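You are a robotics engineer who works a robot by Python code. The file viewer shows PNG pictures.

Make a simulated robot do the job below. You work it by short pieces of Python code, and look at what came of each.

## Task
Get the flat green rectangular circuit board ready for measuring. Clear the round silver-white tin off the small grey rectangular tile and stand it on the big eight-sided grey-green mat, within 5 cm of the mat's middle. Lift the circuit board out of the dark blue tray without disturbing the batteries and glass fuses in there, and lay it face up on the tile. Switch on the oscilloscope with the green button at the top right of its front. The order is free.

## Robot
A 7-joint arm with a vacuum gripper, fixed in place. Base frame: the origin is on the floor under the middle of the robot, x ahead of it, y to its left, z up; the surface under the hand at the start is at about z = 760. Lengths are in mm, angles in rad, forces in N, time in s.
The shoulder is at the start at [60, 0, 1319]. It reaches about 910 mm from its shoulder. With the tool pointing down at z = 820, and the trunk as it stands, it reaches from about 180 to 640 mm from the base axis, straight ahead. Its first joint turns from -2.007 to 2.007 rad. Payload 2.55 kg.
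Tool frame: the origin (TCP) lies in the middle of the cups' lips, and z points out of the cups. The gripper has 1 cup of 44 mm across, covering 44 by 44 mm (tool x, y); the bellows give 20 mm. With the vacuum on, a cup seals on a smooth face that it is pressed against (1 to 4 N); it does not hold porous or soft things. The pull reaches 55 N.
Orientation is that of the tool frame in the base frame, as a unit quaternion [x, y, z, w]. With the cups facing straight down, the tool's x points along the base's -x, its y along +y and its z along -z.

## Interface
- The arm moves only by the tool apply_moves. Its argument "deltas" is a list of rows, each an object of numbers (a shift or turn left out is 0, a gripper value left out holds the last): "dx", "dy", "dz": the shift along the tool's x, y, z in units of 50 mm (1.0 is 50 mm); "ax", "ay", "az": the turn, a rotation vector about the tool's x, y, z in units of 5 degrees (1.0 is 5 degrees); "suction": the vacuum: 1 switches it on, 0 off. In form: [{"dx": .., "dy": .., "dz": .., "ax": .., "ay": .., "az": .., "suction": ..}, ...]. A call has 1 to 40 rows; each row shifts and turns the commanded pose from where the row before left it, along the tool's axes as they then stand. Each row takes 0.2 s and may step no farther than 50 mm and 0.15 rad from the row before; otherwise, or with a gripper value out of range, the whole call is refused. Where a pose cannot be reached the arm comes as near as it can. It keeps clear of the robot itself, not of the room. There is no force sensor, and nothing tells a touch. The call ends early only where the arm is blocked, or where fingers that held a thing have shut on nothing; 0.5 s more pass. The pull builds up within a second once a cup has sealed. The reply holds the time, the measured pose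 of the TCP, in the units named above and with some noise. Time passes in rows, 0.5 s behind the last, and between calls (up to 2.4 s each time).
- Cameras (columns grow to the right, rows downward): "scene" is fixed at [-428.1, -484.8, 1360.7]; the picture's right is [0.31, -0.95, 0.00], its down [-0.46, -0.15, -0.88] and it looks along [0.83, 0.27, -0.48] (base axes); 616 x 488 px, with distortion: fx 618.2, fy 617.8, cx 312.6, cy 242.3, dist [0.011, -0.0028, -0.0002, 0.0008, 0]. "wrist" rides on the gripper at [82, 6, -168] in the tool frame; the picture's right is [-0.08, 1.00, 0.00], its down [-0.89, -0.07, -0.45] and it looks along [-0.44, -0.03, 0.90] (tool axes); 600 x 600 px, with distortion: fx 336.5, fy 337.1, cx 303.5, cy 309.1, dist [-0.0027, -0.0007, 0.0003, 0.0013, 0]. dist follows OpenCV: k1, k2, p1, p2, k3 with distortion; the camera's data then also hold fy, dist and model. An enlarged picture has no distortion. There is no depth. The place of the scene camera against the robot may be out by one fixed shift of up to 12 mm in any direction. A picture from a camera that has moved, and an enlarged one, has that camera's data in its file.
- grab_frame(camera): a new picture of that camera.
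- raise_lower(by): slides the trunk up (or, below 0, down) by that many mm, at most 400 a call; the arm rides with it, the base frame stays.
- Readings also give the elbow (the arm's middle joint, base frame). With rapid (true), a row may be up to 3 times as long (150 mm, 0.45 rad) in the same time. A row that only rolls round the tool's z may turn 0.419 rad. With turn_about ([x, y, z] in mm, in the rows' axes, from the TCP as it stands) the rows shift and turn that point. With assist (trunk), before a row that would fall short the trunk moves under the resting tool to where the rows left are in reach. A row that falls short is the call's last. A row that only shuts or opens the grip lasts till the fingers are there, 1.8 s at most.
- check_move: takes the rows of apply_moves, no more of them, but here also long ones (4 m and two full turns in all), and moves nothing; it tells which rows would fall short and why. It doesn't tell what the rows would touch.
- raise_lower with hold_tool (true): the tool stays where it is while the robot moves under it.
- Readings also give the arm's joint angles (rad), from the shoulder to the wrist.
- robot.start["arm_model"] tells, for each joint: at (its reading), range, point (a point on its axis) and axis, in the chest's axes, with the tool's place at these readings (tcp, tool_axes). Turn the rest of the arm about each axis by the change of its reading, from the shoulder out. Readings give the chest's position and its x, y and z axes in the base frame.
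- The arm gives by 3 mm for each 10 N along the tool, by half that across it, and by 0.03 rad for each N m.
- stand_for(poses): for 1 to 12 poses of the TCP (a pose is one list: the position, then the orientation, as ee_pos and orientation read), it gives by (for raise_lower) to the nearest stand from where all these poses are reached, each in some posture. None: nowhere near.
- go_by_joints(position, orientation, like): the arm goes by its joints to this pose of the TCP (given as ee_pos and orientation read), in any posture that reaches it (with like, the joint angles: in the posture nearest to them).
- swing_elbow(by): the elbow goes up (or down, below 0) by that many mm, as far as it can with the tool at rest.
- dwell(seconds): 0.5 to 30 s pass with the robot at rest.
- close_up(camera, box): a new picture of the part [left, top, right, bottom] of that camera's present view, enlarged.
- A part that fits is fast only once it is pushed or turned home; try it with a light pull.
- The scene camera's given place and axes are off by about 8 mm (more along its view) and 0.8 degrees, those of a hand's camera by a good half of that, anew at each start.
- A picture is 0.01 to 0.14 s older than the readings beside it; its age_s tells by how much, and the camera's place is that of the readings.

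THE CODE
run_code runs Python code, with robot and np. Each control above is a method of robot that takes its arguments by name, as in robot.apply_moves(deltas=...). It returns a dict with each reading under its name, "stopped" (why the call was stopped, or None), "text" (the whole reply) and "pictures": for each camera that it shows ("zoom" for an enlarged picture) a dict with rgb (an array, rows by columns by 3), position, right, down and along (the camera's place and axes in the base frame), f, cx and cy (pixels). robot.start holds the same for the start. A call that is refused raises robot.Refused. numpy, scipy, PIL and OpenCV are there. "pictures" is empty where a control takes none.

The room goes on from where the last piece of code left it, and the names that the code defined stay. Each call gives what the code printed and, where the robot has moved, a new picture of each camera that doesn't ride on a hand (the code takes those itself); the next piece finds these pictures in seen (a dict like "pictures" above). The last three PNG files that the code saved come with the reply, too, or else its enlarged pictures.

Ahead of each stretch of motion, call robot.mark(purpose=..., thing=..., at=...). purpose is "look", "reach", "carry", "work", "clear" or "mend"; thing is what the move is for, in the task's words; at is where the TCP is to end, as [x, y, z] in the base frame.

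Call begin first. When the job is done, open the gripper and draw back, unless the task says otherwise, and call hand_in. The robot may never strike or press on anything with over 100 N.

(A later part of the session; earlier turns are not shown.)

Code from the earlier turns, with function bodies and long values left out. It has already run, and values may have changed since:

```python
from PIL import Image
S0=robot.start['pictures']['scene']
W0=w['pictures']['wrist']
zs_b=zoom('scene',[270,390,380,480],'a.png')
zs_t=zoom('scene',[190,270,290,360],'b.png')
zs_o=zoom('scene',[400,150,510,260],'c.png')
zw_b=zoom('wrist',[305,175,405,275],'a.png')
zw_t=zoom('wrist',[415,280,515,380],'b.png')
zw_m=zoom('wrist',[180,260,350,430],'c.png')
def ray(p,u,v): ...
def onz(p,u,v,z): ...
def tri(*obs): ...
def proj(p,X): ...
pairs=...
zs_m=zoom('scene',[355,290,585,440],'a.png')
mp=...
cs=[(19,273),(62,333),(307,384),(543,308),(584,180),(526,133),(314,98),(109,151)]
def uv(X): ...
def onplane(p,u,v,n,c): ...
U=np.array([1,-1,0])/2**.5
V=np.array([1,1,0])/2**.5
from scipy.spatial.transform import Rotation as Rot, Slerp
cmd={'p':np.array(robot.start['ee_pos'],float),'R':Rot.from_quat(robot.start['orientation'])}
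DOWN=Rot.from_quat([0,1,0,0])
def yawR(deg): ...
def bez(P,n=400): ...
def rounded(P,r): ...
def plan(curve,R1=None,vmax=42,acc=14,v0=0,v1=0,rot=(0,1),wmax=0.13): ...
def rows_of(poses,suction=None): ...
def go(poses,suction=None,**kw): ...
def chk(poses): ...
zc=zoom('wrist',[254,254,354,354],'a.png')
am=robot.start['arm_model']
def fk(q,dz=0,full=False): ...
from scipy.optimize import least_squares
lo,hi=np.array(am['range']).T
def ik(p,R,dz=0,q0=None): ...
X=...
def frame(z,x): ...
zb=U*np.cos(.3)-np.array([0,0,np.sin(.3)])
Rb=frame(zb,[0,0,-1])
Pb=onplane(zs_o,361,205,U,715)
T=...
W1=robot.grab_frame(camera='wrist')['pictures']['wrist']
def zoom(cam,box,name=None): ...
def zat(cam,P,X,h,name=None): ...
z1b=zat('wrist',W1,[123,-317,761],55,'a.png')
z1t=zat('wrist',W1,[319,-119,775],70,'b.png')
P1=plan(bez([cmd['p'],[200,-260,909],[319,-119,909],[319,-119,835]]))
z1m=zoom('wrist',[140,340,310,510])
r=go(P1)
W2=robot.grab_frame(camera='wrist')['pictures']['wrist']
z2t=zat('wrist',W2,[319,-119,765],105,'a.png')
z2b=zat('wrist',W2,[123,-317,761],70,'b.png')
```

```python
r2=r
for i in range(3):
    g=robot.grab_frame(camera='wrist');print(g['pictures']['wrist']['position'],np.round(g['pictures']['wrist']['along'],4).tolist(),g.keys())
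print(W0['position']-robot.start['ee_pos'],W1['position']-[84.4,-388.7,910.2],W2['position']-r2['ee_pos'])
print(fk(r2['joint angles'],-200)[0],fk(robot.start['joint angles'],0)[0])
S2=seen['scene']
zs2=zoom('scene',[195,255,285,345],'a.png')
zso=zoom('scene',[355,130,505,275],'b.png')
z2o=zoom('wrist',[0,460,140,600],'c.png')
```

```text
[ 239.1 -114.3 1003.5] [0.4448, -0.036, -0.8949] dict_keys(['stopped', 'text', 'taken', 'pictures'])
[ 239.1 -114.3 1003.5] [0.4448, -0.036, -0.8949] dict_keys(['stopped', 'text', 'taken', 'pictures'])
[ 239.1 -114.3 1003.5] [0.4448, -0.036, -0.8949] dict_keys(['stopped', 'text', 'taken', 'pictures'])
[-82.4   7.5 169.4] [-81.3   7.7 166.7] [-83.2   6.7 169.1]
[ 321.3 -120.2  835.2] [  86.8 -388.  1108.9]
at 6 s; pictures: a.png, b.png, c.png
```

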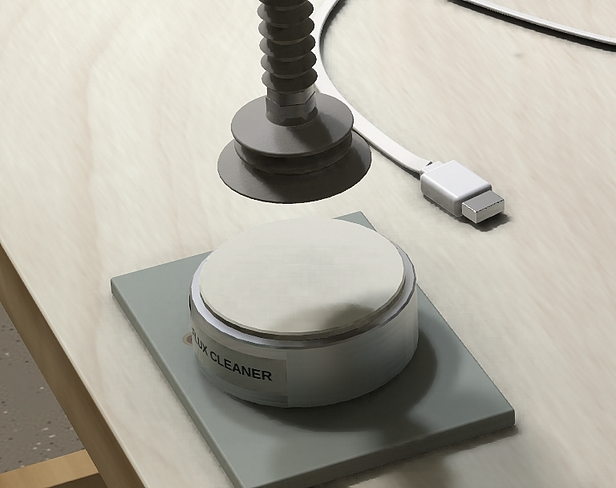

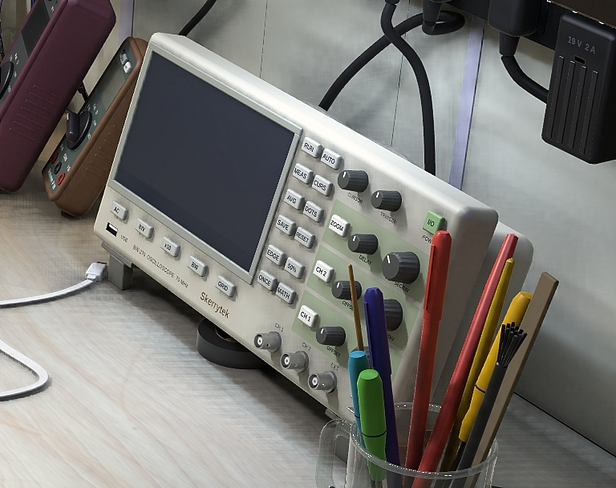

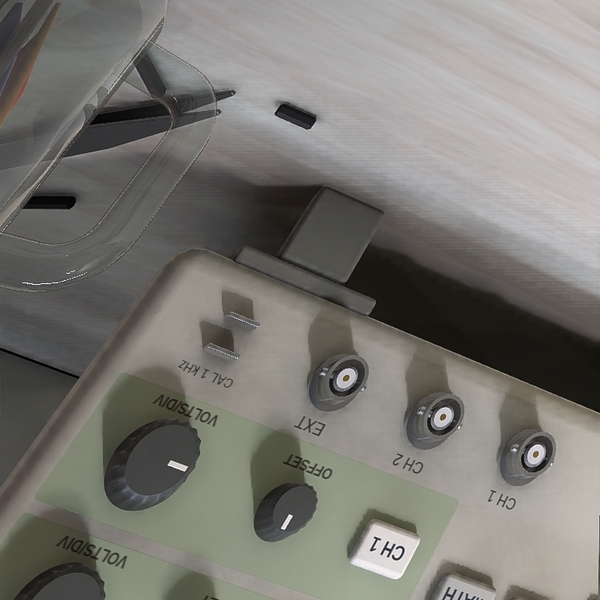

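```python
views={}  # id(pic)->view name
def reg(name,*pics):
    for p in pics: p['view']=name
reg('S',S0,zs_b,zs_t,zs_o,zs_m,zs2,zso);reg('w0',W0,zw_b,zw_t,zw_m,zc);reg('w1',W1,z1b,z1t,z1m);reg('w2',W2,z2t,z2b,z2o)
obs={k:list(v) for k,v in pairs.items() if k in('h1','h2','h3','h4','t1','t2','t3','t4')}
obs['h1'].append((z1b,348,97));obs['h2'].append((z1b,519,256.5));obs['h3'].append((z1b,263.5,498.5));obs['h4'].append((z1b,94.5,359.5))
obs['t1']+=[(z1t,338,71),(z2t,235,38)];obs['t2']+=[(z1t,562,287),(z2t,573,343)];obs['t3']+=[(z1t,310,439),(z2t,366,541)];obs['t4']+=[(z1t,80,251),(z2t,38,298)]
for k,(a,b) in mp.items():
    if k[0]=='s': obs[k]=[(zs_m,*a),(zw_m,*b)]
obs['ext']=[(zs_o,206,413),(z2o,346.5,378)];obs['bnc2']=[(zs_o,168.5,386),(z2o,441,417)];obs['bnc1']=[(zs_o,133.5,360.5),(z2o,535,454)]
obs['ch1']=[(zs_o,195,328),(z2o,386,551)]
circ=[] # (pic, pts, centre name or tcp reading, normal, radius)
tcps={'w0':(np.array([85.5,-388.3,1108.8]),DOWN),'w2':(np.array([321.5,-120.5,835]),DOWN)}
circ.append((zc,[(68,265),(84,191),(130,128),(190,84),(300,59),(400,77),(480,137),(526,214),(534,275),(520,355),(85,355)],'w0'))
circ.append((zs2,[(217.5,165),(230,187),(260,199.5),(295,203),(330,196.5),(360,180),(372,157)],'w2'))
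circ.append((zs_o,[(104,298),(95,318),(70,332),(30,341),(2,341)],'w0'))
lid=[(zs_t,[(201,197),(230,157),(303,136),(370,150),(405,187),(380,228),(303,251),(230,236)]),
(z1t,[(264,350),(300,290),(400,250),(470,266),(497,312),(460,373),(360,412),(290,396)]),
(z2t,[(187,345),(210,282),(250,248),(310,234),(370,249),(415,287),(436,345),(420,400)])]
Wv={'w0':W0,'w1':W1,'w2':W2}
def corr(p,x,vn):
    q=dict(p);B=np.c_[p['right'],p['down'],p['along']]
    if p['view']=='S':
        B2=B@Rot.from_rotvec(x[0:3]).as_matrix();pos=p['position']+x[3:6]
    else:
        B2=B@Rot.from_rotvec(x[6:9]).as_matrix();pos=p['position']+B@x[9:12]
        if p['view'] in vn:
            i=12+6*vn.index(p['view']);B2=Rot.from_rotvec(x[i:i+3]).as_matrix()@B2;pos=pos+x[i+3:i+6]
    q['position']=pos;q['right'],q['down'],q['along']=B2.T;return q
def BA():
    global X,pts,vn,lidp,cov
    vn=list(Wv);names=list(obs);n0=12+6*len(vn)
    x0=np.r_[np.zeros(n0),319,-119,789,30,np.concatenate([tri(*obs[k])[0] for k in names])]
    def f(x):
        r=[x[0:3]/.012,x[3:6]/8,x[6:9]/.007,x[9:12]/4];C={}
        def c(p):
            if id(p) not in C:C[id(p)]=corr(p,x,vn)
            return C[id(p)]
        for i in range(len(vn)): r+=[x[12+6*i:15+6*i]/.001,x[15+6*i:18+6*i]/.8]
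        for j,k in enumerate(names):
            P=x[n0+4+3*j:n0+7+3*j]
            for p,u,v in obs[k]: r.append((proj(c(p),P)-[u,v])/1.5)
        for p,ps,t in circ:
            T,R=tcps[t];n=R.apply([0,0,1])
            r.append([(np.linalg.norm(onplane(c(p),u,v,n,n@T)-T)-22)/1.2 for u,v in ps])
        for p,ps in lid:
            T=x[n0:n0+3];r.append([(np.linalg.norm(onz(c(p),u,v,T[2])-T)-x[n0+3])/.8 for u,v in ps])
        return np.concatenate(r)
    s=least_squares(f,x0,x_scale='jac',loss='soft_l1');X=s.x;cov=np.sqrt(np.diag(np.linalg.inv(s.jac.T@s.jac)))
    print('cost',s.cost,len(s.fun)-len(X),'scene',np.degrees(X[:3]),X[3:6],'wrist',np.degrees(X[6:9]),X[9:12])
    lidp=X[n0:n0+4];print('lid',lidp,cov[n0:n0+4])
    pts={k:X[n0+4+3*j:n0+7+3*j] for j,k in enumerate(names)}
    for j,k in enumerate(names): print(k,pts[k],uv(pts[k]),cov[n0+4+3*j:n0+7+3*j])
BA()
```

```text
cost 12.384198767087469 85 scene [ 0.2  0.4 -0.3] [-0.8  6.5  3.8] wrist [-0.5 -0.2  0.1] [-0.4  2.4 -4.9]
lid [ 328.9 -117.6  789.8   30.4] [1.6 1.  1.3 0.2]
h1 [  89.8 -310.6  764.3] [ 283.1 -156.1  764.3] [1.4 1.1 1.8]
h2 [ 121.6 -278.8  764.3] [ 283.2 -111.1  764.3] [1.4 1.  1.7]
h3 [ 167.1 -324.8  764.8] [ 347.8 -111.5  764.8] [1.6 0.9 1.8]
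h4 [ 135.4 -356.5  764.7] [ 347.8 -156.3  764.7] [1.6 1.  1.8]
t1 [ 257.2 -129.8  764.1] [273.7  90.1 764.1] [1.5 1.  1.4]
t2 [341.5 -46.1 764.5] [274.1 208.9 764.5] [1.8 1.3 1.6]
t3 [ 400.9 -105.5  764.6] [358.1 208.8 764.6] [1.9 1.1 1.5]
t4 [ 316.9 -189.1  764.1] [357.8  90.3 764.1] [1.7 0.9 1.4]
s1 [ 334.5 -571.3  766.3] [ 640.5 -167.5  766.3] [3.3 1.6 3.4]
s2 [ 291.  -514.5  766.1] [ 569.6 -158.1  766.1] [2.9 1.3 3. ]
s3 [ 277.5 -477.7  765.5] [ 534.  -141.5  765.5] [2.7 1.2 2.9]
s4 [ 350.9 -463.4  766.2] [575.9 -79.6 766.2] [3.2 1.1 3.3]
s5 [ 394.6 -538.5  766.6] [ 659.8 -101.8  766.6] [3.8 1.5 3.6]
s6 [ 394.1 -486.8  766.1] [622.9 -65.5 766.1] [3.7 1.3 3.6]
ext [ 613.6 -388.5  803.7] [708.6 159.2 803.7] [2.8 1.6 2.3]
bnc2 [ 631.7 -369.7  804.4] [708.1 185.3 804.4] [2.8 1.6 2.3]
bnc1 [ 651.6 -351.3  804.1] [709.2 212.4 804.1] [2.9 1.6 2.3]
ch1 [ 646.4 -376.8  827.1] [723.5 190.6 827.1] [2.8 1.6 2.3]
at 6 s; pictures: none, as the robot has not moved
```

```python
cmd['p']=np.array([321.3,-120.6,835.])
robot.mark(purpose='reach',thing='round silver-white tin',at=[327.5,-117.4,784])
P=plan(bez([cmd['p'],[327.5,-117.4,815],[327.5,-117.4,805],[327.5,-117.4,784]]),vmax=14,acc=5)
n=len(P);P+= [P[-1]]*2
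r=go(P,{n-2:1})
W3=robot.grab_frame(camera='wrist')['pictures']['wrist']
z3t=zat('wrist',W3,[327,-117,785],110,'a.png')
zs3=zoom('scene',[190,270,290,360],'b.png')
```

```text
time: 8.0
ee_pos: [324.9, -114.6, 788.2]
orientation: [0.0, 1.0, 0.0, -0.001]
joint angles: [0.407, 0.449, 0.215, 2.267, -0.005, 0.215, -0.401]
elbow: [235.5, -73.4, 1363.0]
joints allow a turn about the tool's z of: [3.316, -2.618]
trunk travel left (down, up): [-671.0, 319.0]
chest position: [-2.2, 2.4, 1118.0]
chest axes: [[1.0, 0.0, 0.0021], [0.0, 1.0, -0.0014], [-0.0021, 0.0014, 1.0]]
stopped None cmd [ 327.5 -117.4  784. ] pics []
at 8 s; pictures: scene, a.png, b.png
```

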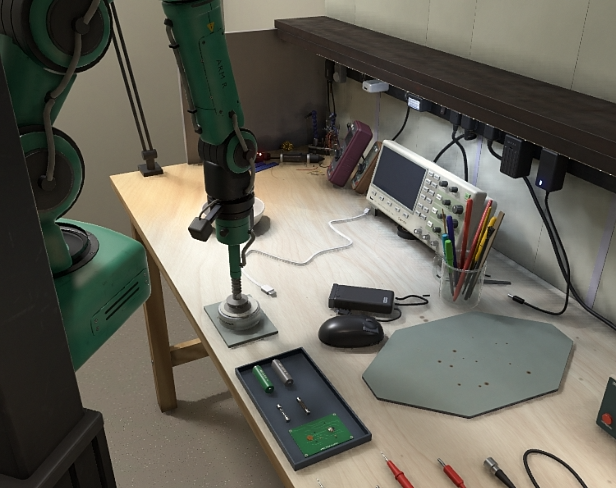

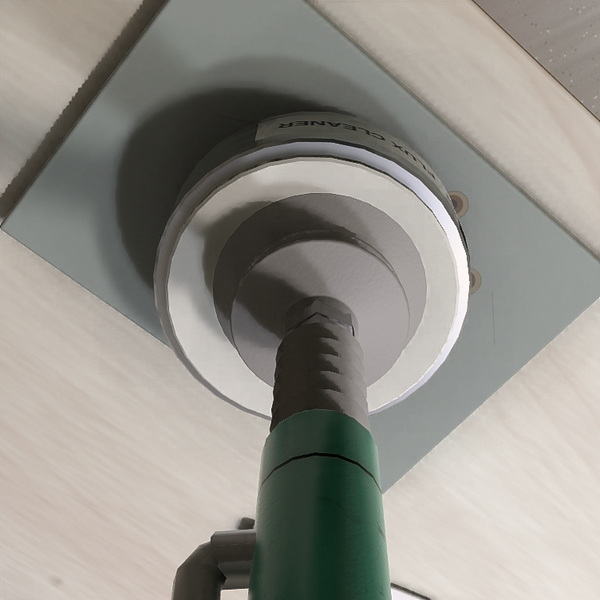

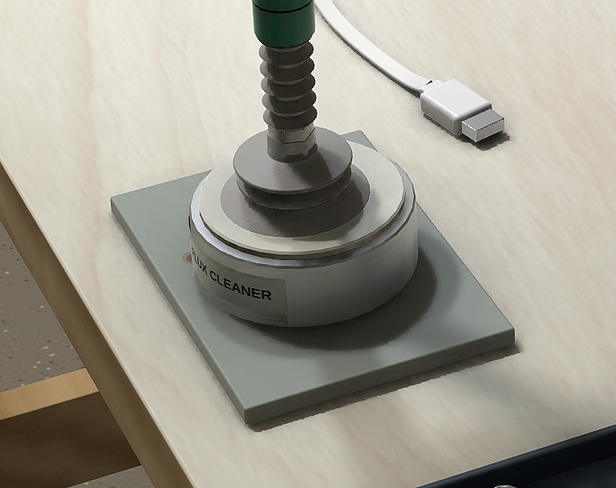

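```python
cS=lambda p:corr(p,X,vn)
M=np.array([onz(cS(zs_m),*c,763.5) for c in cs]);mc=M.mean(0);print(mc)
robot.mark(purpose='carry',thing='round silver-white tin',at=[float(mc[0]),float(mc[1]),784])
P=plan([cmd['p'],cmd['p']+[0,0,40]],vmax=16,acc=6)
r=go(P)
W4=robot.grab_frame(camera='wrist')['pictures']['wrist']
z4t=zat('wrist',W4,[327,-117,785],110,'a.png')
zs4=zoom('scene',[190,260,290,350],'b.png')
```

```text
[ 346.1 -489.4  763.5]
time: 10.3
ee_pos: [327.0, -115.2, 822.7]
orientation: [0.0, 1.0, 0.0, -0.001]
joint angles: [0.407, 0.344, 0.171, 2.309, -0.002, 0.321, -0.407]
elbow: [205.2, -63.9, 1387.7]
joints allow a turn about the tool's z of: [3.316, -2.618]
trunk travel left (down, up): [-671.0, 319.0]
chest position: [-1.9, 2.3, 1117.9]
chest axes: [[1.0, 0.0, 0.0019], [0.0, 1.0, -0.0014], [-0.0019, 0.0014, 1.0]]
stopped None cmd [ 327.5 -117.4  824. ] pics []
at 10 s; pictures: scene, a.png, b.png
```

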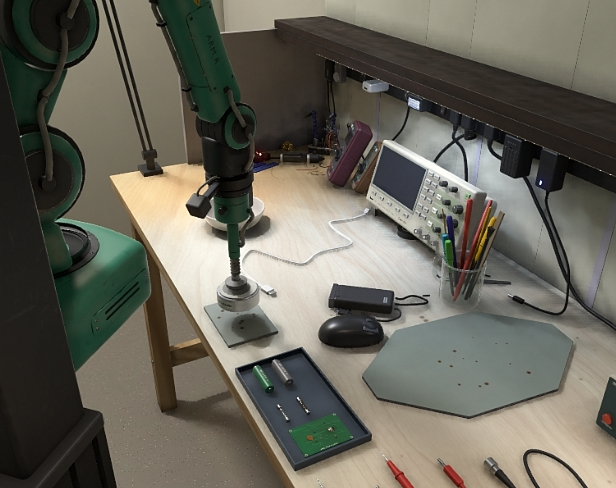

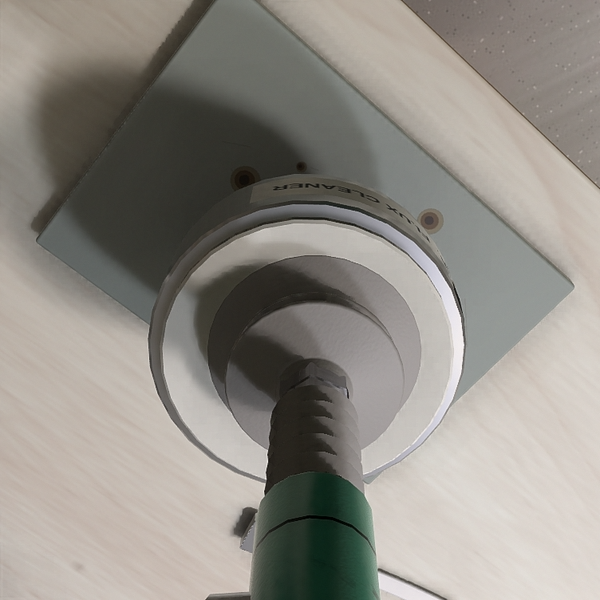

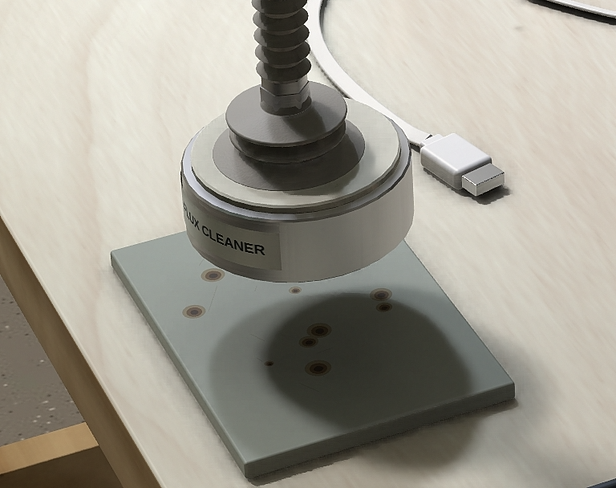

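```python
P=plan(bez([cmd['p'],[328,-125,900],[346,-489,925],[346,-489,802]]),vmax=40,acc=10,v1=9)
P+=[(np.array([346,-489,z]),DOWN) for z in (794,788,785,783.5)]
chk(P)
r=go(P)
W5=robot.grab_frame(camera='wrist')['pictures']['wrist'];Image.fromarray(W5['rgb']).save('w.png')
zs5=zoom('scene',[415,300,525,390],'b.png')
z5o=zoom('wrist',[370,440,530,600],'c.png')
```

```text
18 every row is in reach
time: 14.1
ee_pos: [346.9, -486.8, 788.0]
orientation: [0.0, 1.0, -0.002, -0.001]
joint angles: [1.037, 1.138, -0.042, 1.138, -0.005, 0.913, -1.033]
elbow: [214.2, -256.7, 1224.6]
joints allow a turn about the tool's z of: [4.014, -1.92]
trunk travel left (down, up): [-671.0, 319.0]
chest position: [-2.0, 4.2, 1118.7]
chest axes: [[1.0, 0.0, 0.0025], [0.0, 1.0, -0.0032], [-0.0025, 0.0032, 1.0]]
stopped None cmd [ 346.  -489.   783.5] pics []
at 14 s; pictures: scene, w.png, b.png, c.png
```

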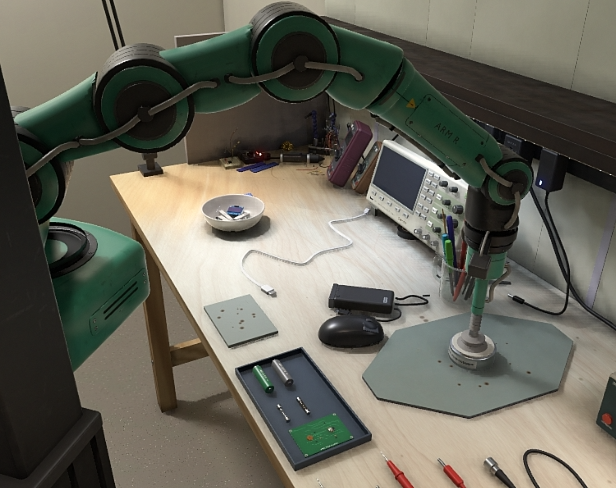

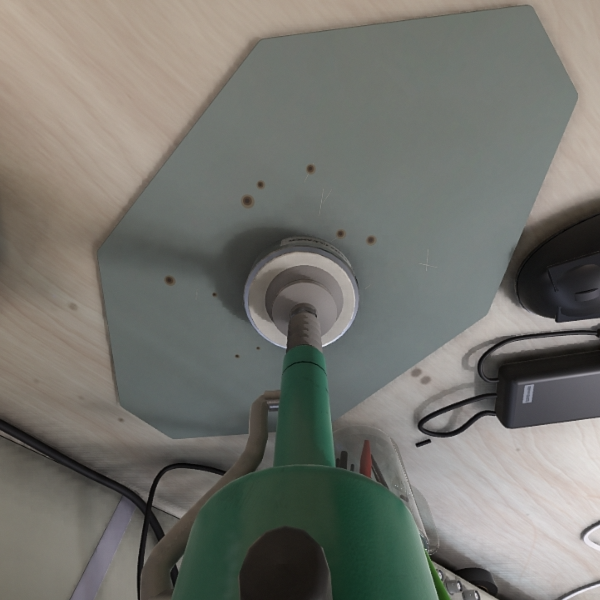

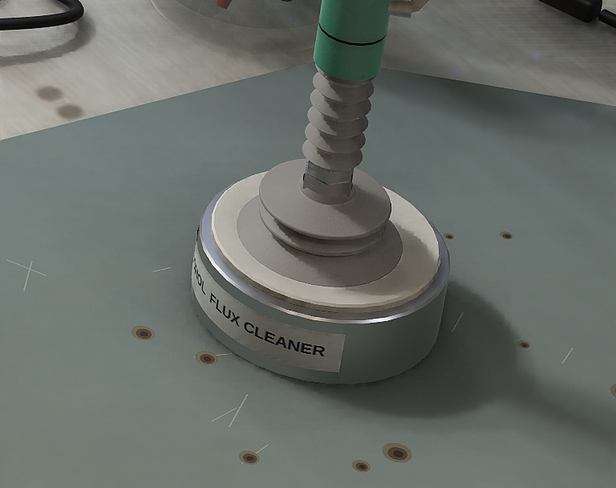

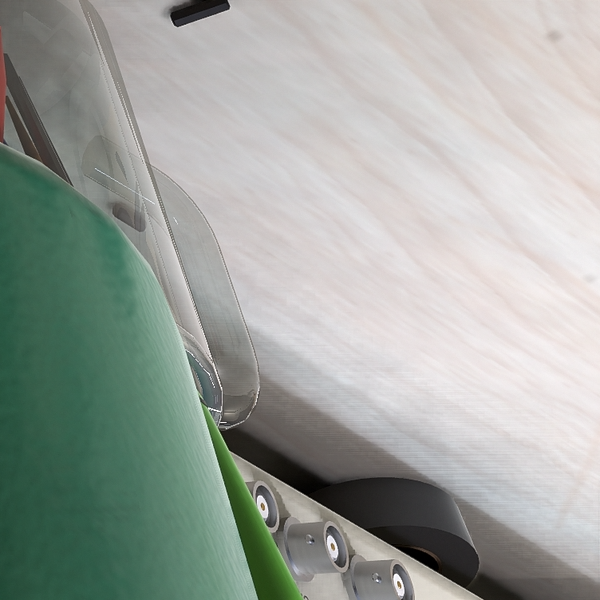

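```python
z5m=zoom('wrist',[150,140,400,390],'c.png')
robot.mark(purpose='clear',thing='round silver-white tin',at=[346,-489,820])
P=[(cmd['p'].copy(),DOWN)]*3+plan([cmd['p'],cmd['p']+[0,0,36]],vmax=18,acc=6,v1=12)
r=go(P,{0:0})
zs6=zoom('scene',[415,290,525,390],'b.png')
```

```text
time: 17.1
ee_pos: [346.6, -487.1, 819.1]
orientation: [0.0, 1.0, -0.002, -0.001]
joint angles: [1.038, 1.049, -0.042, 1.197, -0.005, 0.937, -1.035]
elbow: [207.2, -244.7, 1249.5]
joints allow a turn about the tool's z of: [4.014, -1.92]
trunk travel left (down, up): [-671.0, 319.0]
chest position: [0.8, -0.5, 1118.4]
chest axes: [[1.0, 0.0, -0.0004], [0.0, 1.0, 0.0009], [0.0004, -0.0009, 1.0]]
stopped None cmd [ 346.  -489.   819.5] pics []
at 17 s; pictures: scene, c.png, b.png
```

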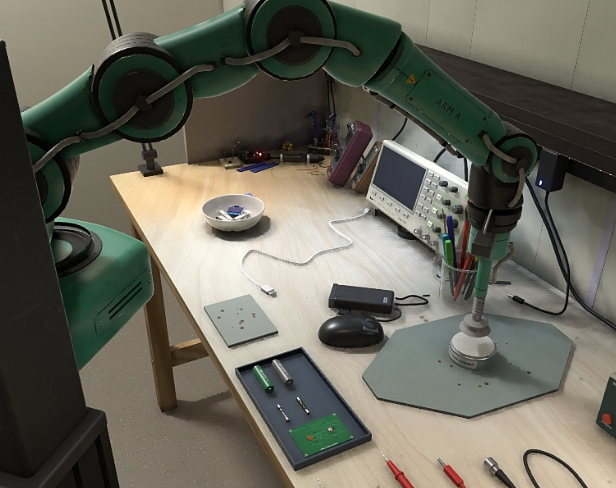

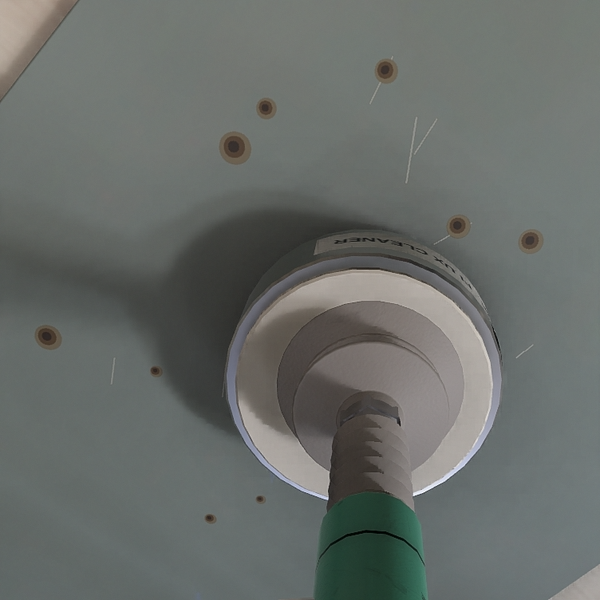

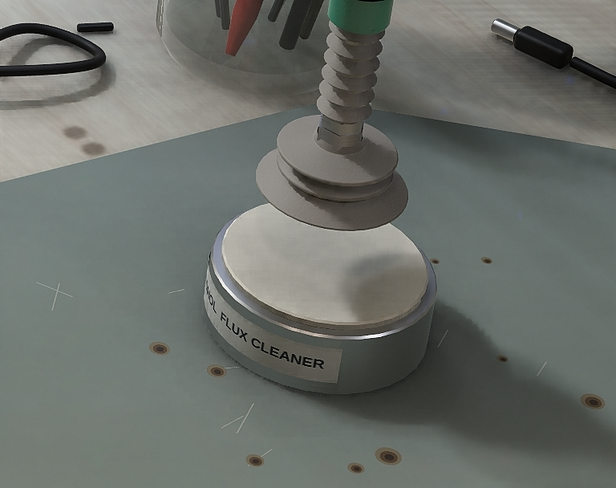

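```python
reg('w5',W5,z5m,z5o);Wv['w5']=W5;reg('S',zs6,zs4)
obs['s1'].append((z5m,48,336.5));obs['s2'].append((z5m,234,147));obs['s3'].append((z5m,386,70));obs['s5'].append((z5m,210.5,518.5))
obs['ext'].append((z5o,261,506));obs['bnc2'].append((z5o,333,547));obs['bnc1'].append((z5o,398,585))
tcps['w6']=(np.array([346.6,-487.3,819.2]),DOWN)
circ.append((zs6,[(256.5,178),(268,204),(300,224),(340,230),(380,224),(402,209),(408.5,192)],'w6'))
BA()
bc=np.mean([pts[k] for k in('h1','h2','h3','h4')],0);print(bc)
cmd['p']=np.array([346.5,-487.5,819.3])
robot.mark(purpose='reach',thing='green circuit board',at=[float(v) for v in bc])
P=plan(bez([cmd['p'],[335,-478,865],[bc[0],bc[1],890],[bc[0],bc[1],820]]),R1=yawR(45),vmax=40,acc=11)
chk(P)
r=go(P)
W7=robot.grab_frame(camera='wrist')['pictures']['wrist']
z7b=zat('wrist',W7,bc,70,'a.png')
zs7=zoom('scene',[265,355,385,475],'b.png')
```

```text
cost 16.02685447742558 106 scene [ 0.3  0.4 -0.4] [-2.6  5.8  3.7] wrist [-0.6 -0.2 -0. ] [-0.4  2.4 -5.4]
lid [ 329.2 -117.4  789.7   30.5] [1.5 0.9 1.3 0.2]
h1 [  90.4 -311.1  763.4] [ 283.9 -156.   763.4] [1.1 0.6 1.5]
h2 [ 122.3 -279.1  763.4] [ 283.9 -110.9  763.4] [1.2 0.7 1.5]
h3 [ 168.1 -325.2  764. ] [ 348.8 -111.1  764. ] [1.2 0.6 1.5]
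h4 [ 136.4 -357.   763.9] [ 348.9 -156.   763.9] [1.2 0.6 1.5]
t1 [ 257.5 -129.9  763.9] [273.9  90.3 763.9] [1.4 0.9 1.4]
t2 [341.7 -45.9 764.4] [274.1 209.2 764.4] [1.7 1.2 1.5]
t3 [ 401.3 -105.3  764.7] [358.2 209.3 764.7] [1.8 1.  1.5]
t4 [ 317.4 -189.2  764.1] [358.2  90.7 764.1] [1.5 0.8 1.4]
s1 [ 337.5 -572.3  764.9] [ 643.3 -166.   764.9] [1.6 0.9 1.9]
s2 [ 293.3 -515.5  765.1] [ 571.9 -157.1  765.1] [1.4 0.7 1.7]
s3 [ 279.4 -478.4  764.8] [ 535.8 -140.8  764.8] [1.4 0.6 1.6]
s4 [ 353.  -463.9  765.5] [577.7 -78.4 765.5] [2.7 0.8 2.7]
s5 [ 398.2 -539.1  765.1] [662.7 -99.6 765.1] [2.2 0.9 2.4]
s6 [ 396.5 -487.2  765.5] [624.9 -64.1 765.5] [3.1 0.9 2.9]
ext [ 615.4 -388.5  804.2] [709.9 160.5 804.2] [2.1 0.9 1.4]
bnc2 [ 633.7 -369.8  804.8] [709.6 186.6 804.8] [2.1 0.9 1.4]
bnc1 [ 653.7 -351.3  804.5] [710.6 213.9 804.5] [2.2 0.9 1.3]
ch1 [ 648.2 -376.7  827.7] [724.8 192.  827.7] [2.3 1.  1.4]
[ 129.3 -318.1  763.7]
12 every row is in reach
time: 20.3
ee_pos: [127.7, -316.7, 820.3]
orientation: [-0.382, 0.924, 0.0, 0.001]
joint angles: [1.358, 0.356, 0.251, 2.15, 0.002, 0.384, -2.145]
elbow: [92.6, -168.4, 1371.8]
joints allow a turn about the tool's z of: [5.061, -0.873]
trunk travel left (down, up): [-671.0, 319.0]
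chest position: [-0.4, -0.4, 1118.2]
chest axes: [[1.0, 0.0, 0.0004], [0.0, 1.0, 0.0003], [-0.0004, -0.0003, 1.0]]
stopped None cmd [ 129.3 -318.1  820. ] pics []
at 20 s; pictures: scene, a.png, b.png
```

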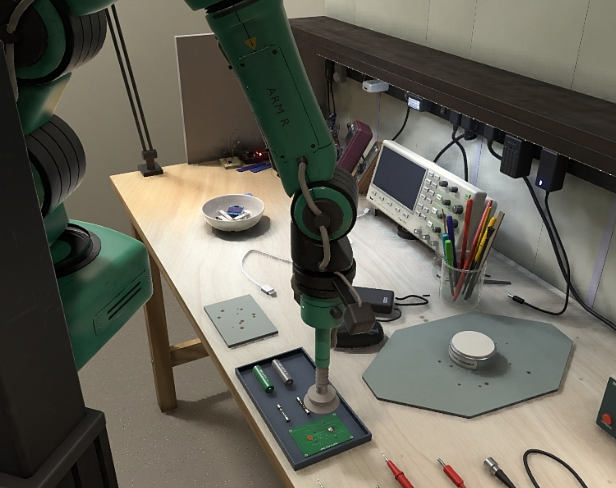

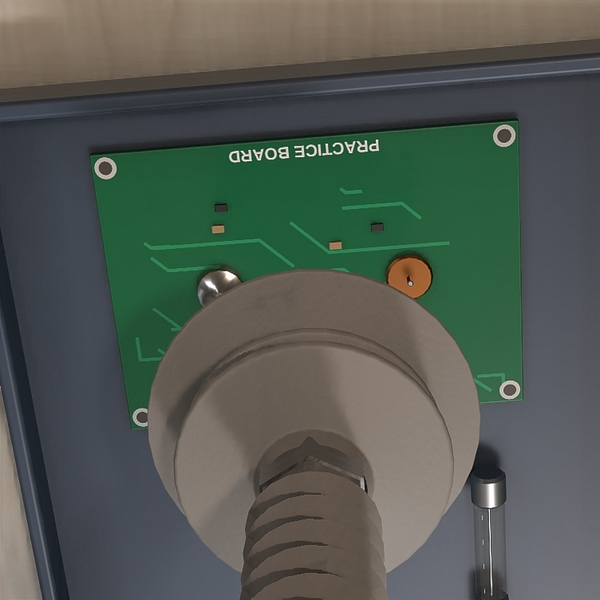

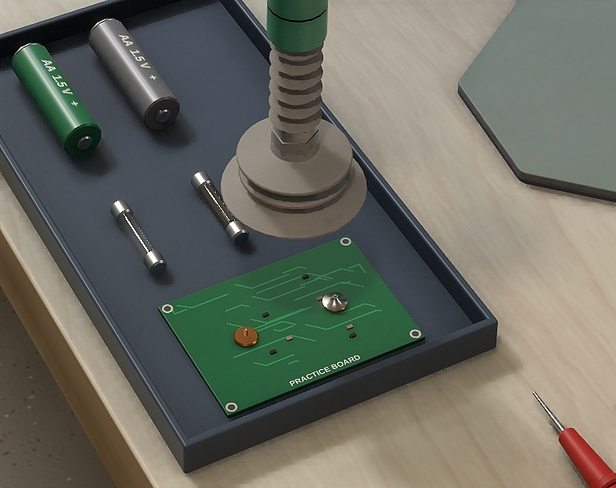

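```python
reg('w7',W7,z7b);Wv['w7']=W7;reg('S',zs7)
obs['h1'].append((z7b,504.5,135.5));obs['h2'].append((z7b,510.5,390));obs['h3'].append((z7b,142.5,417.5));obs['h4'].append((z7b,105,168))
obs['cu']=[(zs_b,225,258),(zw_b,327,256),(z1b,368,248),(z7b,409.5,277)]
print(fk(r['joint angles'],-200)[0], W7['position']-yawR(45).apply([82.3,7,-168.4]))
tcps['w7']=(np.array([128.2,-317,820.2]),yawR(45))
circ.append((z7b,[(148,430),(165,356),(215,297),(310,269),(400,294),(462,358),(481,430)],'w7'))
circ.append((zs7,[(221,190),(235,218),(265,235),(295,239),(330,232),(358,210),(367.5,183)],'w7'))
BA()
bc=np.mean([pts[k] for k in('h1','h2','h3','h4')],0);print(bc,uv(bc))
```

```text
[ 129.3 -318.4  821.6] [ 128.8 -316.8  819.5]
cost 20.39362044680044 133 scene [ 0.3  0.5 -0.3] [-3.6  6.6  4.2] wrist [-0.5 -0.2  0. ] [-0.3  2.  -6.9]
lid [ 328.2 -117.3  790.5   30.5] [1.3 0.9 1.1 0.2]
h1 [  89.3 -310.4  764. ] [ 282.7 -156.3  764. ] [0.7 0.5 1.1]
h2 [ 121.1 -278.6  764.2] [ 282.6 -111.3  764.2] [0.8 0.6 1.2]
h3 [ 166.9 -324.6  764.6] [ 347.6 -111.5  764.6] [0.9 0.5 1.3]
h4 [ 135.2 -356.4  764.3] [ 347.6 -156.4  764.3] [0.8 0.5 1.2]
t1 [ 256.4 -129.6  764.8] [272.9  89.7 764.8] [1.1 0.8 1.2]
t2 [340.8 -45.7 765.2] [273.3 208.6 765.2] [1.4 1.1 1.4]
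t3 [ 400.2 -105.2  765.4] [357.4 208.6 765.4] [1.6 1.  1.3]
t4 [ 316.2 -189.   765. ] [357.2  89.9 765. ] [1.2 0.7 1.2]
s1 [ 336.1 -572.   765.1] [ 642.1 -166.8  765.1] [1.4 0.8 1.8]
s2 [ 291.9 -515.1  765.4] [ 570.7 -157.8  765.4] [1.2 0.6 1.6]
s3 [ 278.  -478.   765.2] [ 534.6 -141.4  765.2] [1.1 0.5 1.6]
s4 [ 351.7 -463.6  765.9] [576.5 -79.2 765.9] [2.5 0.8 2.7]
s5 [ 396.9 -538.9  765.2] [ 661.7 -100.4  765.2] [2.1 0.9 2.4]
s6 [ 395.  -487.   765.8] [623.7 -65.  765.8] [2.9 0.8 2.9]
ext [ 613.9 -388.6  804.6] [708.9 159.3 804.6] [1.8 0.8 1.3]
bnc2 [ 632.2 -369.9  805.2] [708.6 185.5 805.2] [1.9 0.9 1.3]
bnc1 [ 652.3 -351.4  804.9] [709.7 212.7 804.9] [1.9 0.9 1.3]
ch1 [ 646.8 -376.9  828. ] [723.9 190.8 828. ] [2.1 1.  1.3]
cu [ 116.8 -306.3  765.4] [ 299.2 -134.   765.4] [0.8 0.5 1.2]
[ 128.1 -317.5  764.3] [ 315.1 -133.9  764.3]
at 20 s; pictures: none, as the robot has not moved
```

```python
cmd['p']=np.array([128.4,-317.2,820.3])
robot.mark(purpose='reach',thing='green circuit board',at=[128.1,-317.5,760])
P=plan([cmd['p'],[128.1,-317.5,759.5]],vmax=16,acc=4)
n=len(P);P+=[P[-1]]*2
r=go(P,{n-1:1})
W8=robot.grab_frame(camera='wrist')['pictures']['wrist']
z8b=zoom('wrist',[214,214,394,394],'a.png')
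zs8=zoom('scene',[270,390,380,480],'b.png')
```

```text
time: 22.4
ee_pos: [128.2, -317.4, 761.0]
orientation: [-0.382, 0.924, 0.001, 0.001]
joint angles: [1.358, 0.513, 0.326, 2.068, 0.002, 0.236, -2.143]
elbow: [105.3, -214.6, 1333.8]
joints allow a turn about the tool's z of: [5.061, -0.873]
trunk travel left (down, up): [-671.0, 319.0]
chest position: [-0.2, 1.2, 1118.6]
chest axes: [[1.0, 0.0, 0.0006], [0.0, 1.0, -0.0005], [-0.0006, 0.0005, 1.0]]
stopped None cmd [ 128.1 -317.5  759.5] pics []
at 22 s; pictures: scene, a.png, b.png
```

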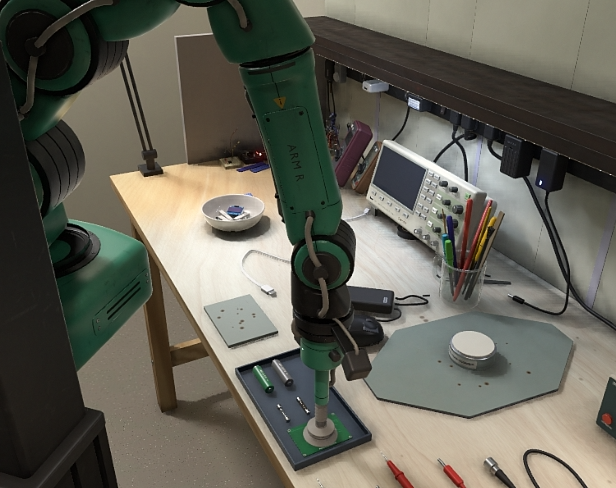

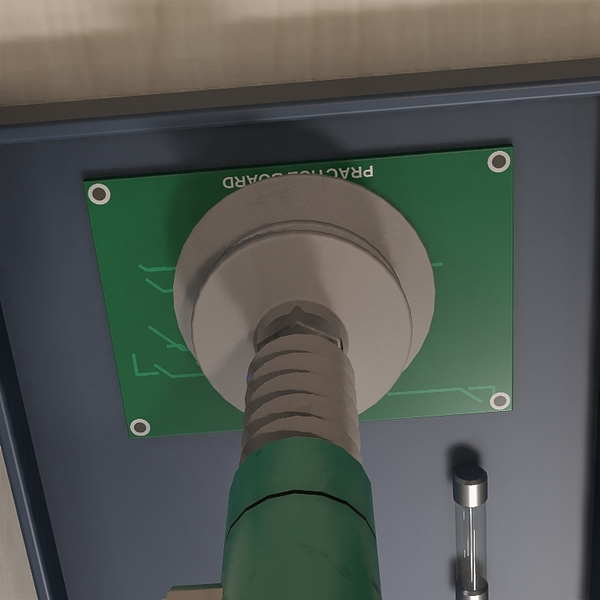

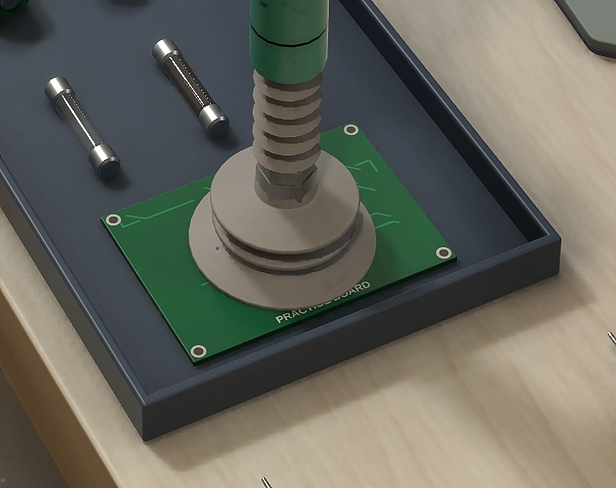

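```python
tc=np.mean([pts[k] for k in('t1','t2','t3','t4')],0);print(tc)
robot.mark(purpose='carry',thing='green circuit board',at=[float(tc[0]),float(tc[1]),765])
P=plan([cmd['p'],cmd['p']+[0,0,45]],vmax=16,acc=5,v1=8)
r=go(P)
z9b=zoom('wrist',[214,214,394,394],'a.png')
zs9=zoom('scene',[255,355,385,475],'b.png')
```

```text
[ 328.4 -117.4  765.1]
time: 24.5
ee_pos: [127.8, -316.8, 804.3]
orientation: [-0.381, 0.924, 0.0, 0.001]
joint angles: [1.358, 0.396, 0.283, 2.124, 0.003, 0.34, -2.145]
elbow: [98.3, -182.7, 1361.4]
joints allow a turn about the tool's z of: [5.061, -0.873]
trunk travel left (down, up): [-671.0, 319.0]
chest position: [-0.2, 1.0, 1118.6]
chest axes: [[1.0, 0.0, 0.0006], [0.0, 1.0, -0.0003], [-0.0006, 0.0003, 1.0]]
stopped None cmd [ 128.1 -317.5  804.5] pics []
at 25 s; pictures: scene, a.png, b.png
```

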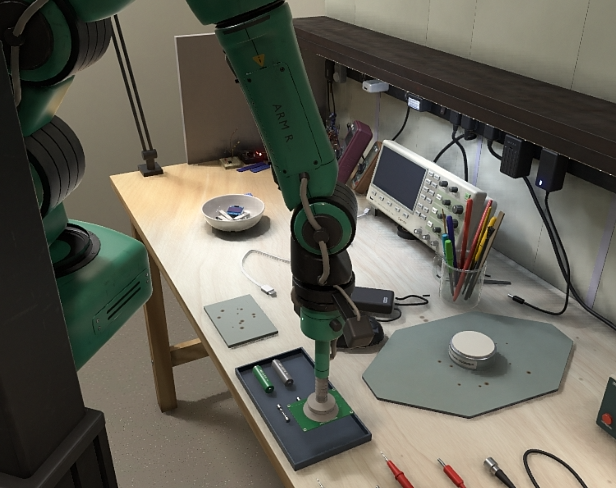

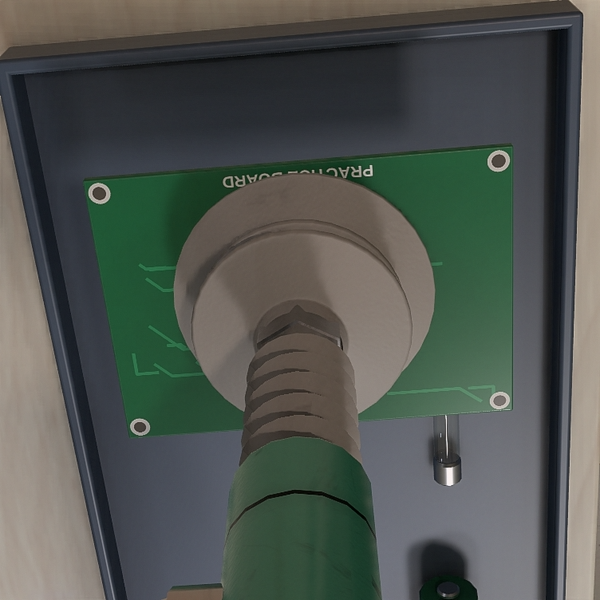

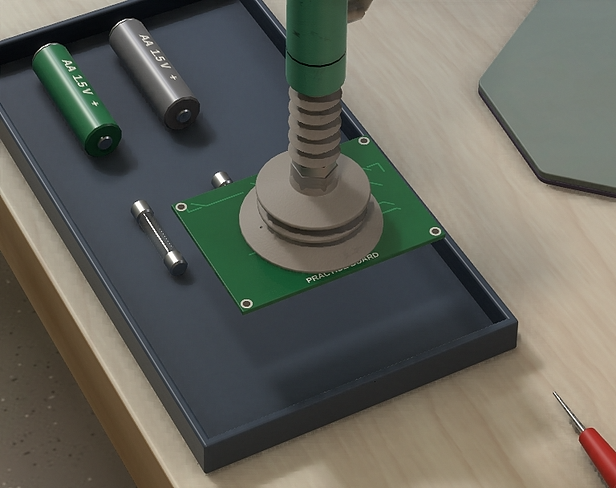

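```python
tx,ty=327.0,-118.8
Rt=yawR(-45)
P=plan(bez([cmd['p'],[135,-310,855],[tx,ty,875],[tx,ty,782]]),R1=Rt,vmax=36,acc=10,v1=8,rot=(0.03,0.93),wmax=0.14)
P+=[(np.array([tx,ty,z]),Rt) for z in (774,768,764.5,762.3)]
chk(P)
r=go(P)
W10=robot.grab_frame(camera='wrist')['pictures']['wrist'];Image.fromarray(W10['rgb']).save('w.png')
z10=zoom('wrist',[174,174,434,434],'a.png')
zs10=zoom('scene',[190,270,290,360],'b.png')
```

```text
19 every row is in reach
time: 28.6
ee_pos: [326.0, -119.9, 764.2]
orientation: [0.383, 0.924, 0.001, 0.0]
joint angles: [0.426, 0.433, 0.387, 2.152, 0.014, 0.173, 0.349]
elbow: [246.9, -87.3, 1339.3]
joints allow a turn about the tool's z of: [2.618, -3.316]
trunk travel left (down, up): [-671.0, 319.0]
chest position: [-2.6, 1.5, 1117.9]
chest axes: [[1.0, 0.0001, 0.0021], [-0.0001, 1.0, -0.001], [-0.0021, 0.001, 1.0]]
stopped None cmd [ 327.  -118.8  762.3] pics []
at 29 s; pictures: scene, w.png, a.png, b.png
```

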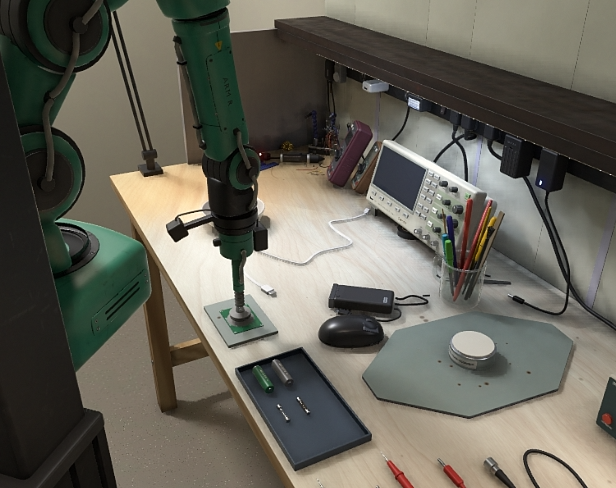

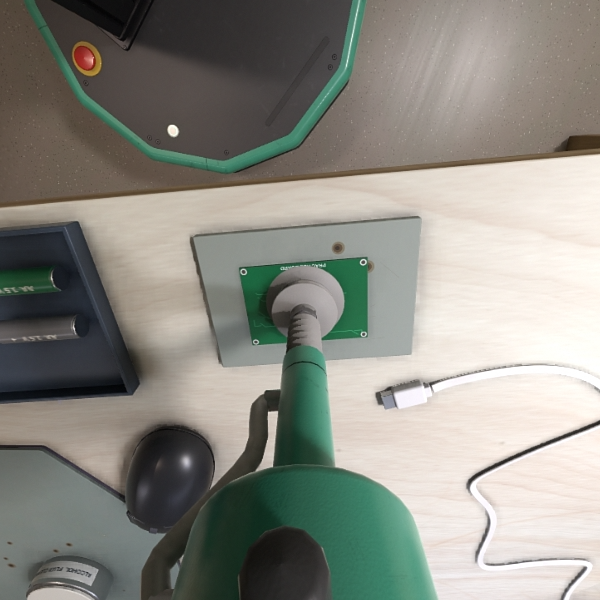

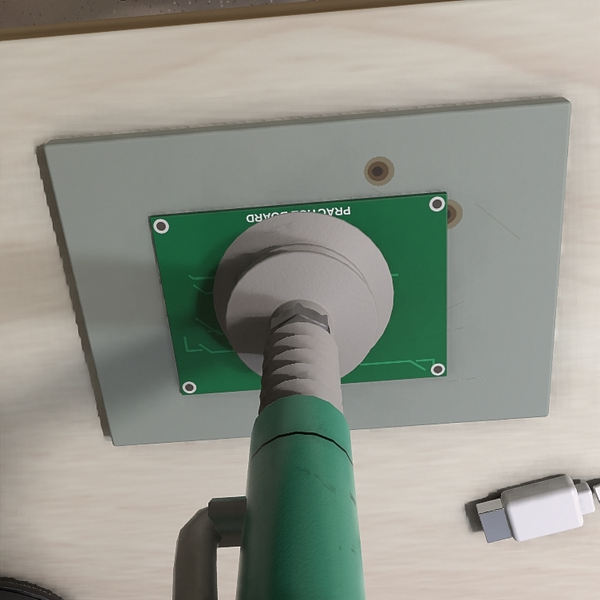

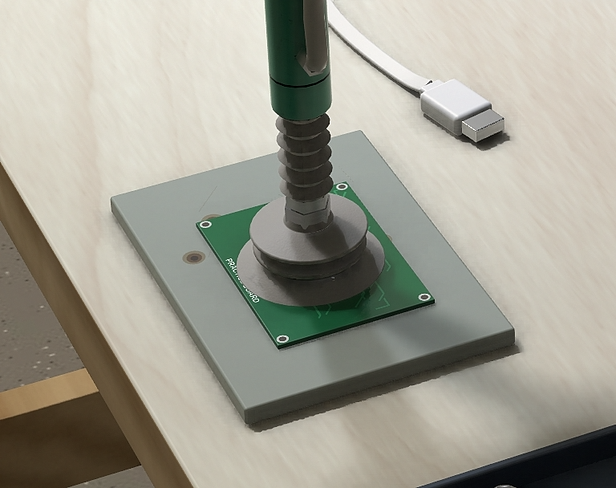

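```python
c=cS(zs_o)
col=np.array([uv(onplane(c,*px,V,190.8)) for px in [(195,328),(215,268),(235.5,208)]]);print(col)
tilt=np.arctan2(col[2,0]-col[0,0],col[2,2]-col[0,2]);print(np.degrees(tilt))
c2=cS(zso)
Zv=np.array([0,0,1.])
nin=U*np.cos(tilt)-Zv*np.sin(tilt);up=U*np.sin(tilt)+Zv*np.cos(tilt)
d0=nin@pts['ch1']
for px in [(153,51),(297,132),(250,272),(114,179)]:
    Xs=onplane(c2,*px,nin,d0+3);print('screen',uv(Xs))
B=onplane(c,360,205,nin,d0);print('btn',B,uv(B))
for nm,px,dd in [('trig',(293,175),-8),('sec',(309,263),-10),('delay',(262,232),-8),('corner',(402,186),4),('b1',(358,189),0),('b2',(372,197),0),('b3',(363,220),0),('b4',(349,212),0)]:
    Xs=onplane(c,*px,nin,d0+dd);print(nm,'right',round(-(Xs-B)@V,1),'up',round((Xs-B)@up,1))
print('cup',uv(onz(cS(S0),461,296,760)))
for v in [0,30,60,90]:
    print(v,[uv(onplane(c,*px,V,v)) for px in [(374,217),(466,221),(253,261),(284,292),(515,272)]])
zp=zoom('scene',[415,185,525,315],'a.png')
```

```text
[[723.8 190.8 827.8]
 [731.1 190.8 855.1]
 [738.5 190.8 881.8]]
15.164937414820795
screen [750.5 400.7 914.8]
screen [750.4 249.3 914.5]
screen [727.3 250.6 829.2]
screen [727.7 402.1 830.6]
btn [ 615.  -439.8  909. ] [745.8 123.9 909. ]
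trig right -33.0 up -0.5
sec right -6.2 up -28.6
delay right -39.3 up -28.3
corner right 14.1 up 14.0
b1 right -3.9 up 5.4
b2 right 4.7 up 5.3
b3 right 4.3 up -4.8
b4 right -4.4 up -4.8
cup [690.4  43.5 760. ]
0 [array([637.7,  -0. , 976.7]), array([680.3,  -0. , 966.5]), array([587.2,  -0. , 970.9]), array([602.3,  -0. , 956.1]), array([707.9,  -0. , 940.9])]
30 [array([665.9,  30. , 958.6]), array([710.5,  30. , 948. ]), array([613. ,  30. , 952.5]), array([628.8,  30. , 937. ]), array([739.4,  30. , 921.1])]
60 [array([694.1,  60. , 940.5]), array([740.7,  60. , 929.4]), array([638.9,  60. , 934.2]), array([655.4,  60. , 917.9]), array([770.8,  60. , 901.4])]
90 [array([722.3,  90. , 922.4]), array([770.9,  90. , 910.8]), array([664.7,  90. , 915.8]), array([681.9,  90. , 898.9]), array([802.3,  90. , 881.6])]
at 29 s; pictures: a.png
```

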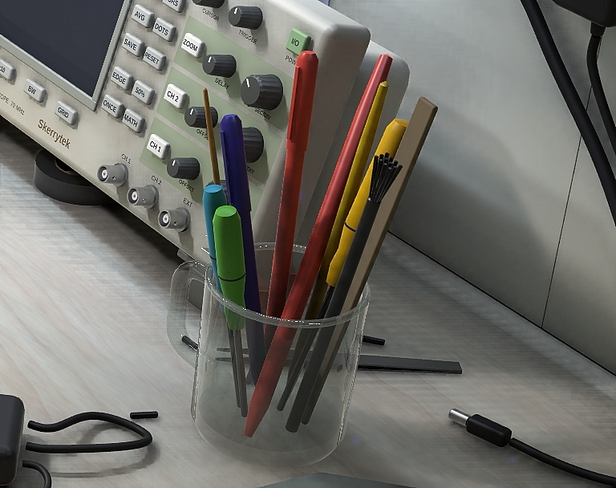

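```python
robot.mark(purpose='clear',thing='green circuit board',at=[tx,ty,798])
P=[(cmd['p'].copy(),Rt)]*3+plan([cmd['p'],cmd['p']+[0,0,36]],vmax=18,acc=5,v1=12)
r=go(P,{0:0})
W11=robot.grab_frame(camera='wrist')['pictures']['wrist']
z11=zoom('wrist',[174,154,434,414],'a.png')
zs11=zoom('scene',[190,265,290,355],'b.png')
Rp=frame(nin,-up)
tgt=B+15*up-2*V
pre=tgt-150*nin;print(pre,uv(pre))
P=plan(bez([cmd['p'],cmd['p']+[0,0,50]+30*U,pre-70*U-[0,0,60],pre]),R1=Rp,vmax=36,acc=10,wmax=.135)
chk(P+plan([cmd['p'],cmd['p']+[0,0,1]])[:0]+[(pre+nin*d,Rp) for d in (40,80,120,160)])
```

```text
time: 31.1
ee_pos: [326.8, -119.4, 798.3]
orientation: [0.383, 0.924, 0.001, 0.0]
joint angles: [0.424, 0.326, 0.346, 2.208, 0.009, 0.264, 0.356]
elbow: [218.7, -71.7, 1368.7]
joints allow a turn about the tool's z of: [2.618, -3.316]
trunk travel left (down, up): [-671.0, 319.0]
chest position: [0.6, 0.2, 1119.3]
chest axes: [[1.0, 0.0, -0.0004], [0.0, 1.0, -0.0005], [0.0004, 0.0005, 1.0]]
stopped None cmd [ 327.  -118.8  798.3] pics []
[ 514.  -341.6  962.7] [605.  121.9 962.7]
18 would fall short: row 6 (row 6: the arm would meet the robot's body; short by 17.0 mm and 0.07 rad; another posture of the arm reaches the last pose; with assist the robot looks for a place from which the rows are in reach)
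at 31 s; pictures: scene, a.png, b.png
```

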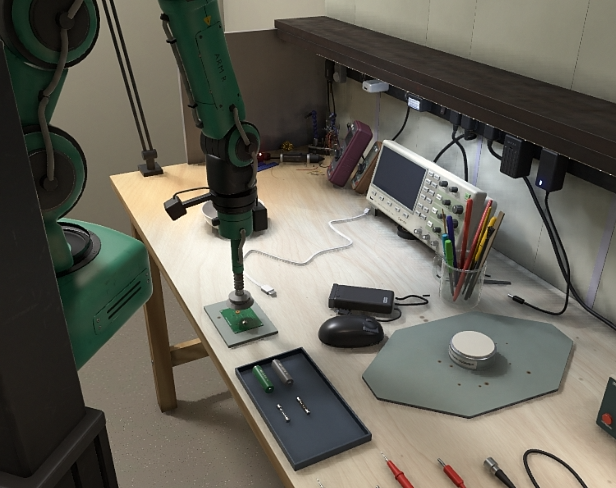

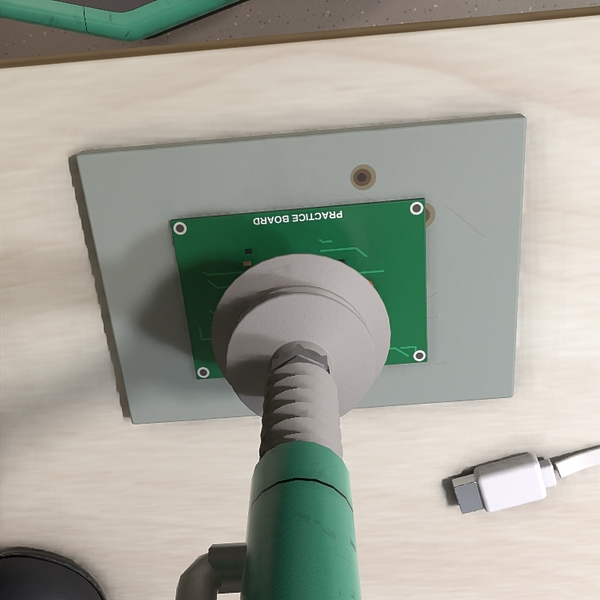

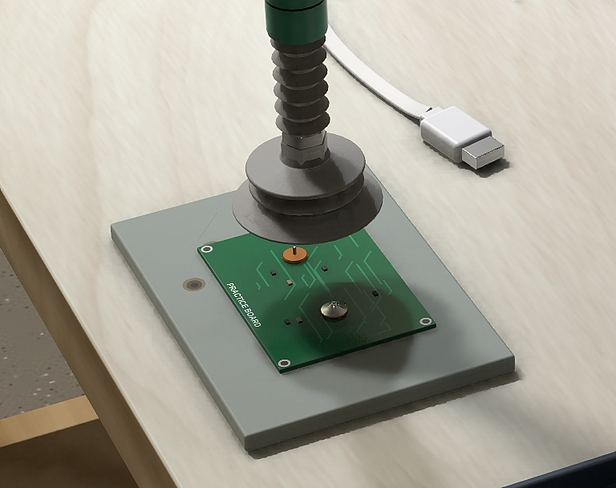

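```python
def swing(p1,R1,n,bump=np.zeros(3),L=273):
    p0,R0=cmd['p'],cmd['R'];w0=p0-R0.apply([0,0,L]);w1=p1-R1.apply([0,0,L])
    sl=Slerp([0,1],Rot.concatenate([R0,R1]))
    v=np.minimum(1,np.minimum(np.arange(n)+.7,n-np.arange(n)-.3)/2.7);ts=np.clip(np.cumsum(v)/v.sum(),0,1)
    return [(w0+(w1-w0)*t+bump*np.sin(np.pi*t)+sl(t).apply([0,0,L]),sl(t)) for t in ts]
for back in (150,135,120):
    pre=tgt-back*nin
    P=swing(pre,Rp,13,bump=22*Zv+8*U)
    chk(P+[(pre+nin*d,Rp) for d in np.linspace(0,back+10,5)[1:]])
print([uv(p).round().tolist() for p,_ in P])
```

```text
17 would fall short: row 6 (row 6: the arm would meet the robot's body; short by 14.0 mm and 0.052 rad; another posture of the arm reaches the last pose; with assist the robot looks for a place from which the rows are in reach)
17 would fall short: row 6 (row 6: the arm would meet the robot's body; short by 6.0 mm and 0.017 rad; another posture of the arm reaches the last pose; with assist the robot looks for a place from which the rows are in reach)
17 would fall short: row 7 (row 7: the arm would meet the robot's body; short by 35.0 mm and 0.122 rad; another posture of the arm reaches the last pose; with assist the robot looks for a place from which the rows are in reach)
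[[326.0, 147.0, 799.0], [351.0, 145.0, 802.0], [391.0, 143.0, 809.0], [430.0, 140.0, 819.0], [466.0, 138.0, 832.0], [501.0, 136.0, 846.0], [532.0, 133.0, 862.0], [560.0, 131.0, 879.0], [585.0, 129.0, 897.0], [605.0, 126.0, 916.0], [622.0, 124.0, 936.0], [631.0, 123.0, 949.0], [634.0, 122.0, 955.0]]
at 31 s; pictures: scene
```

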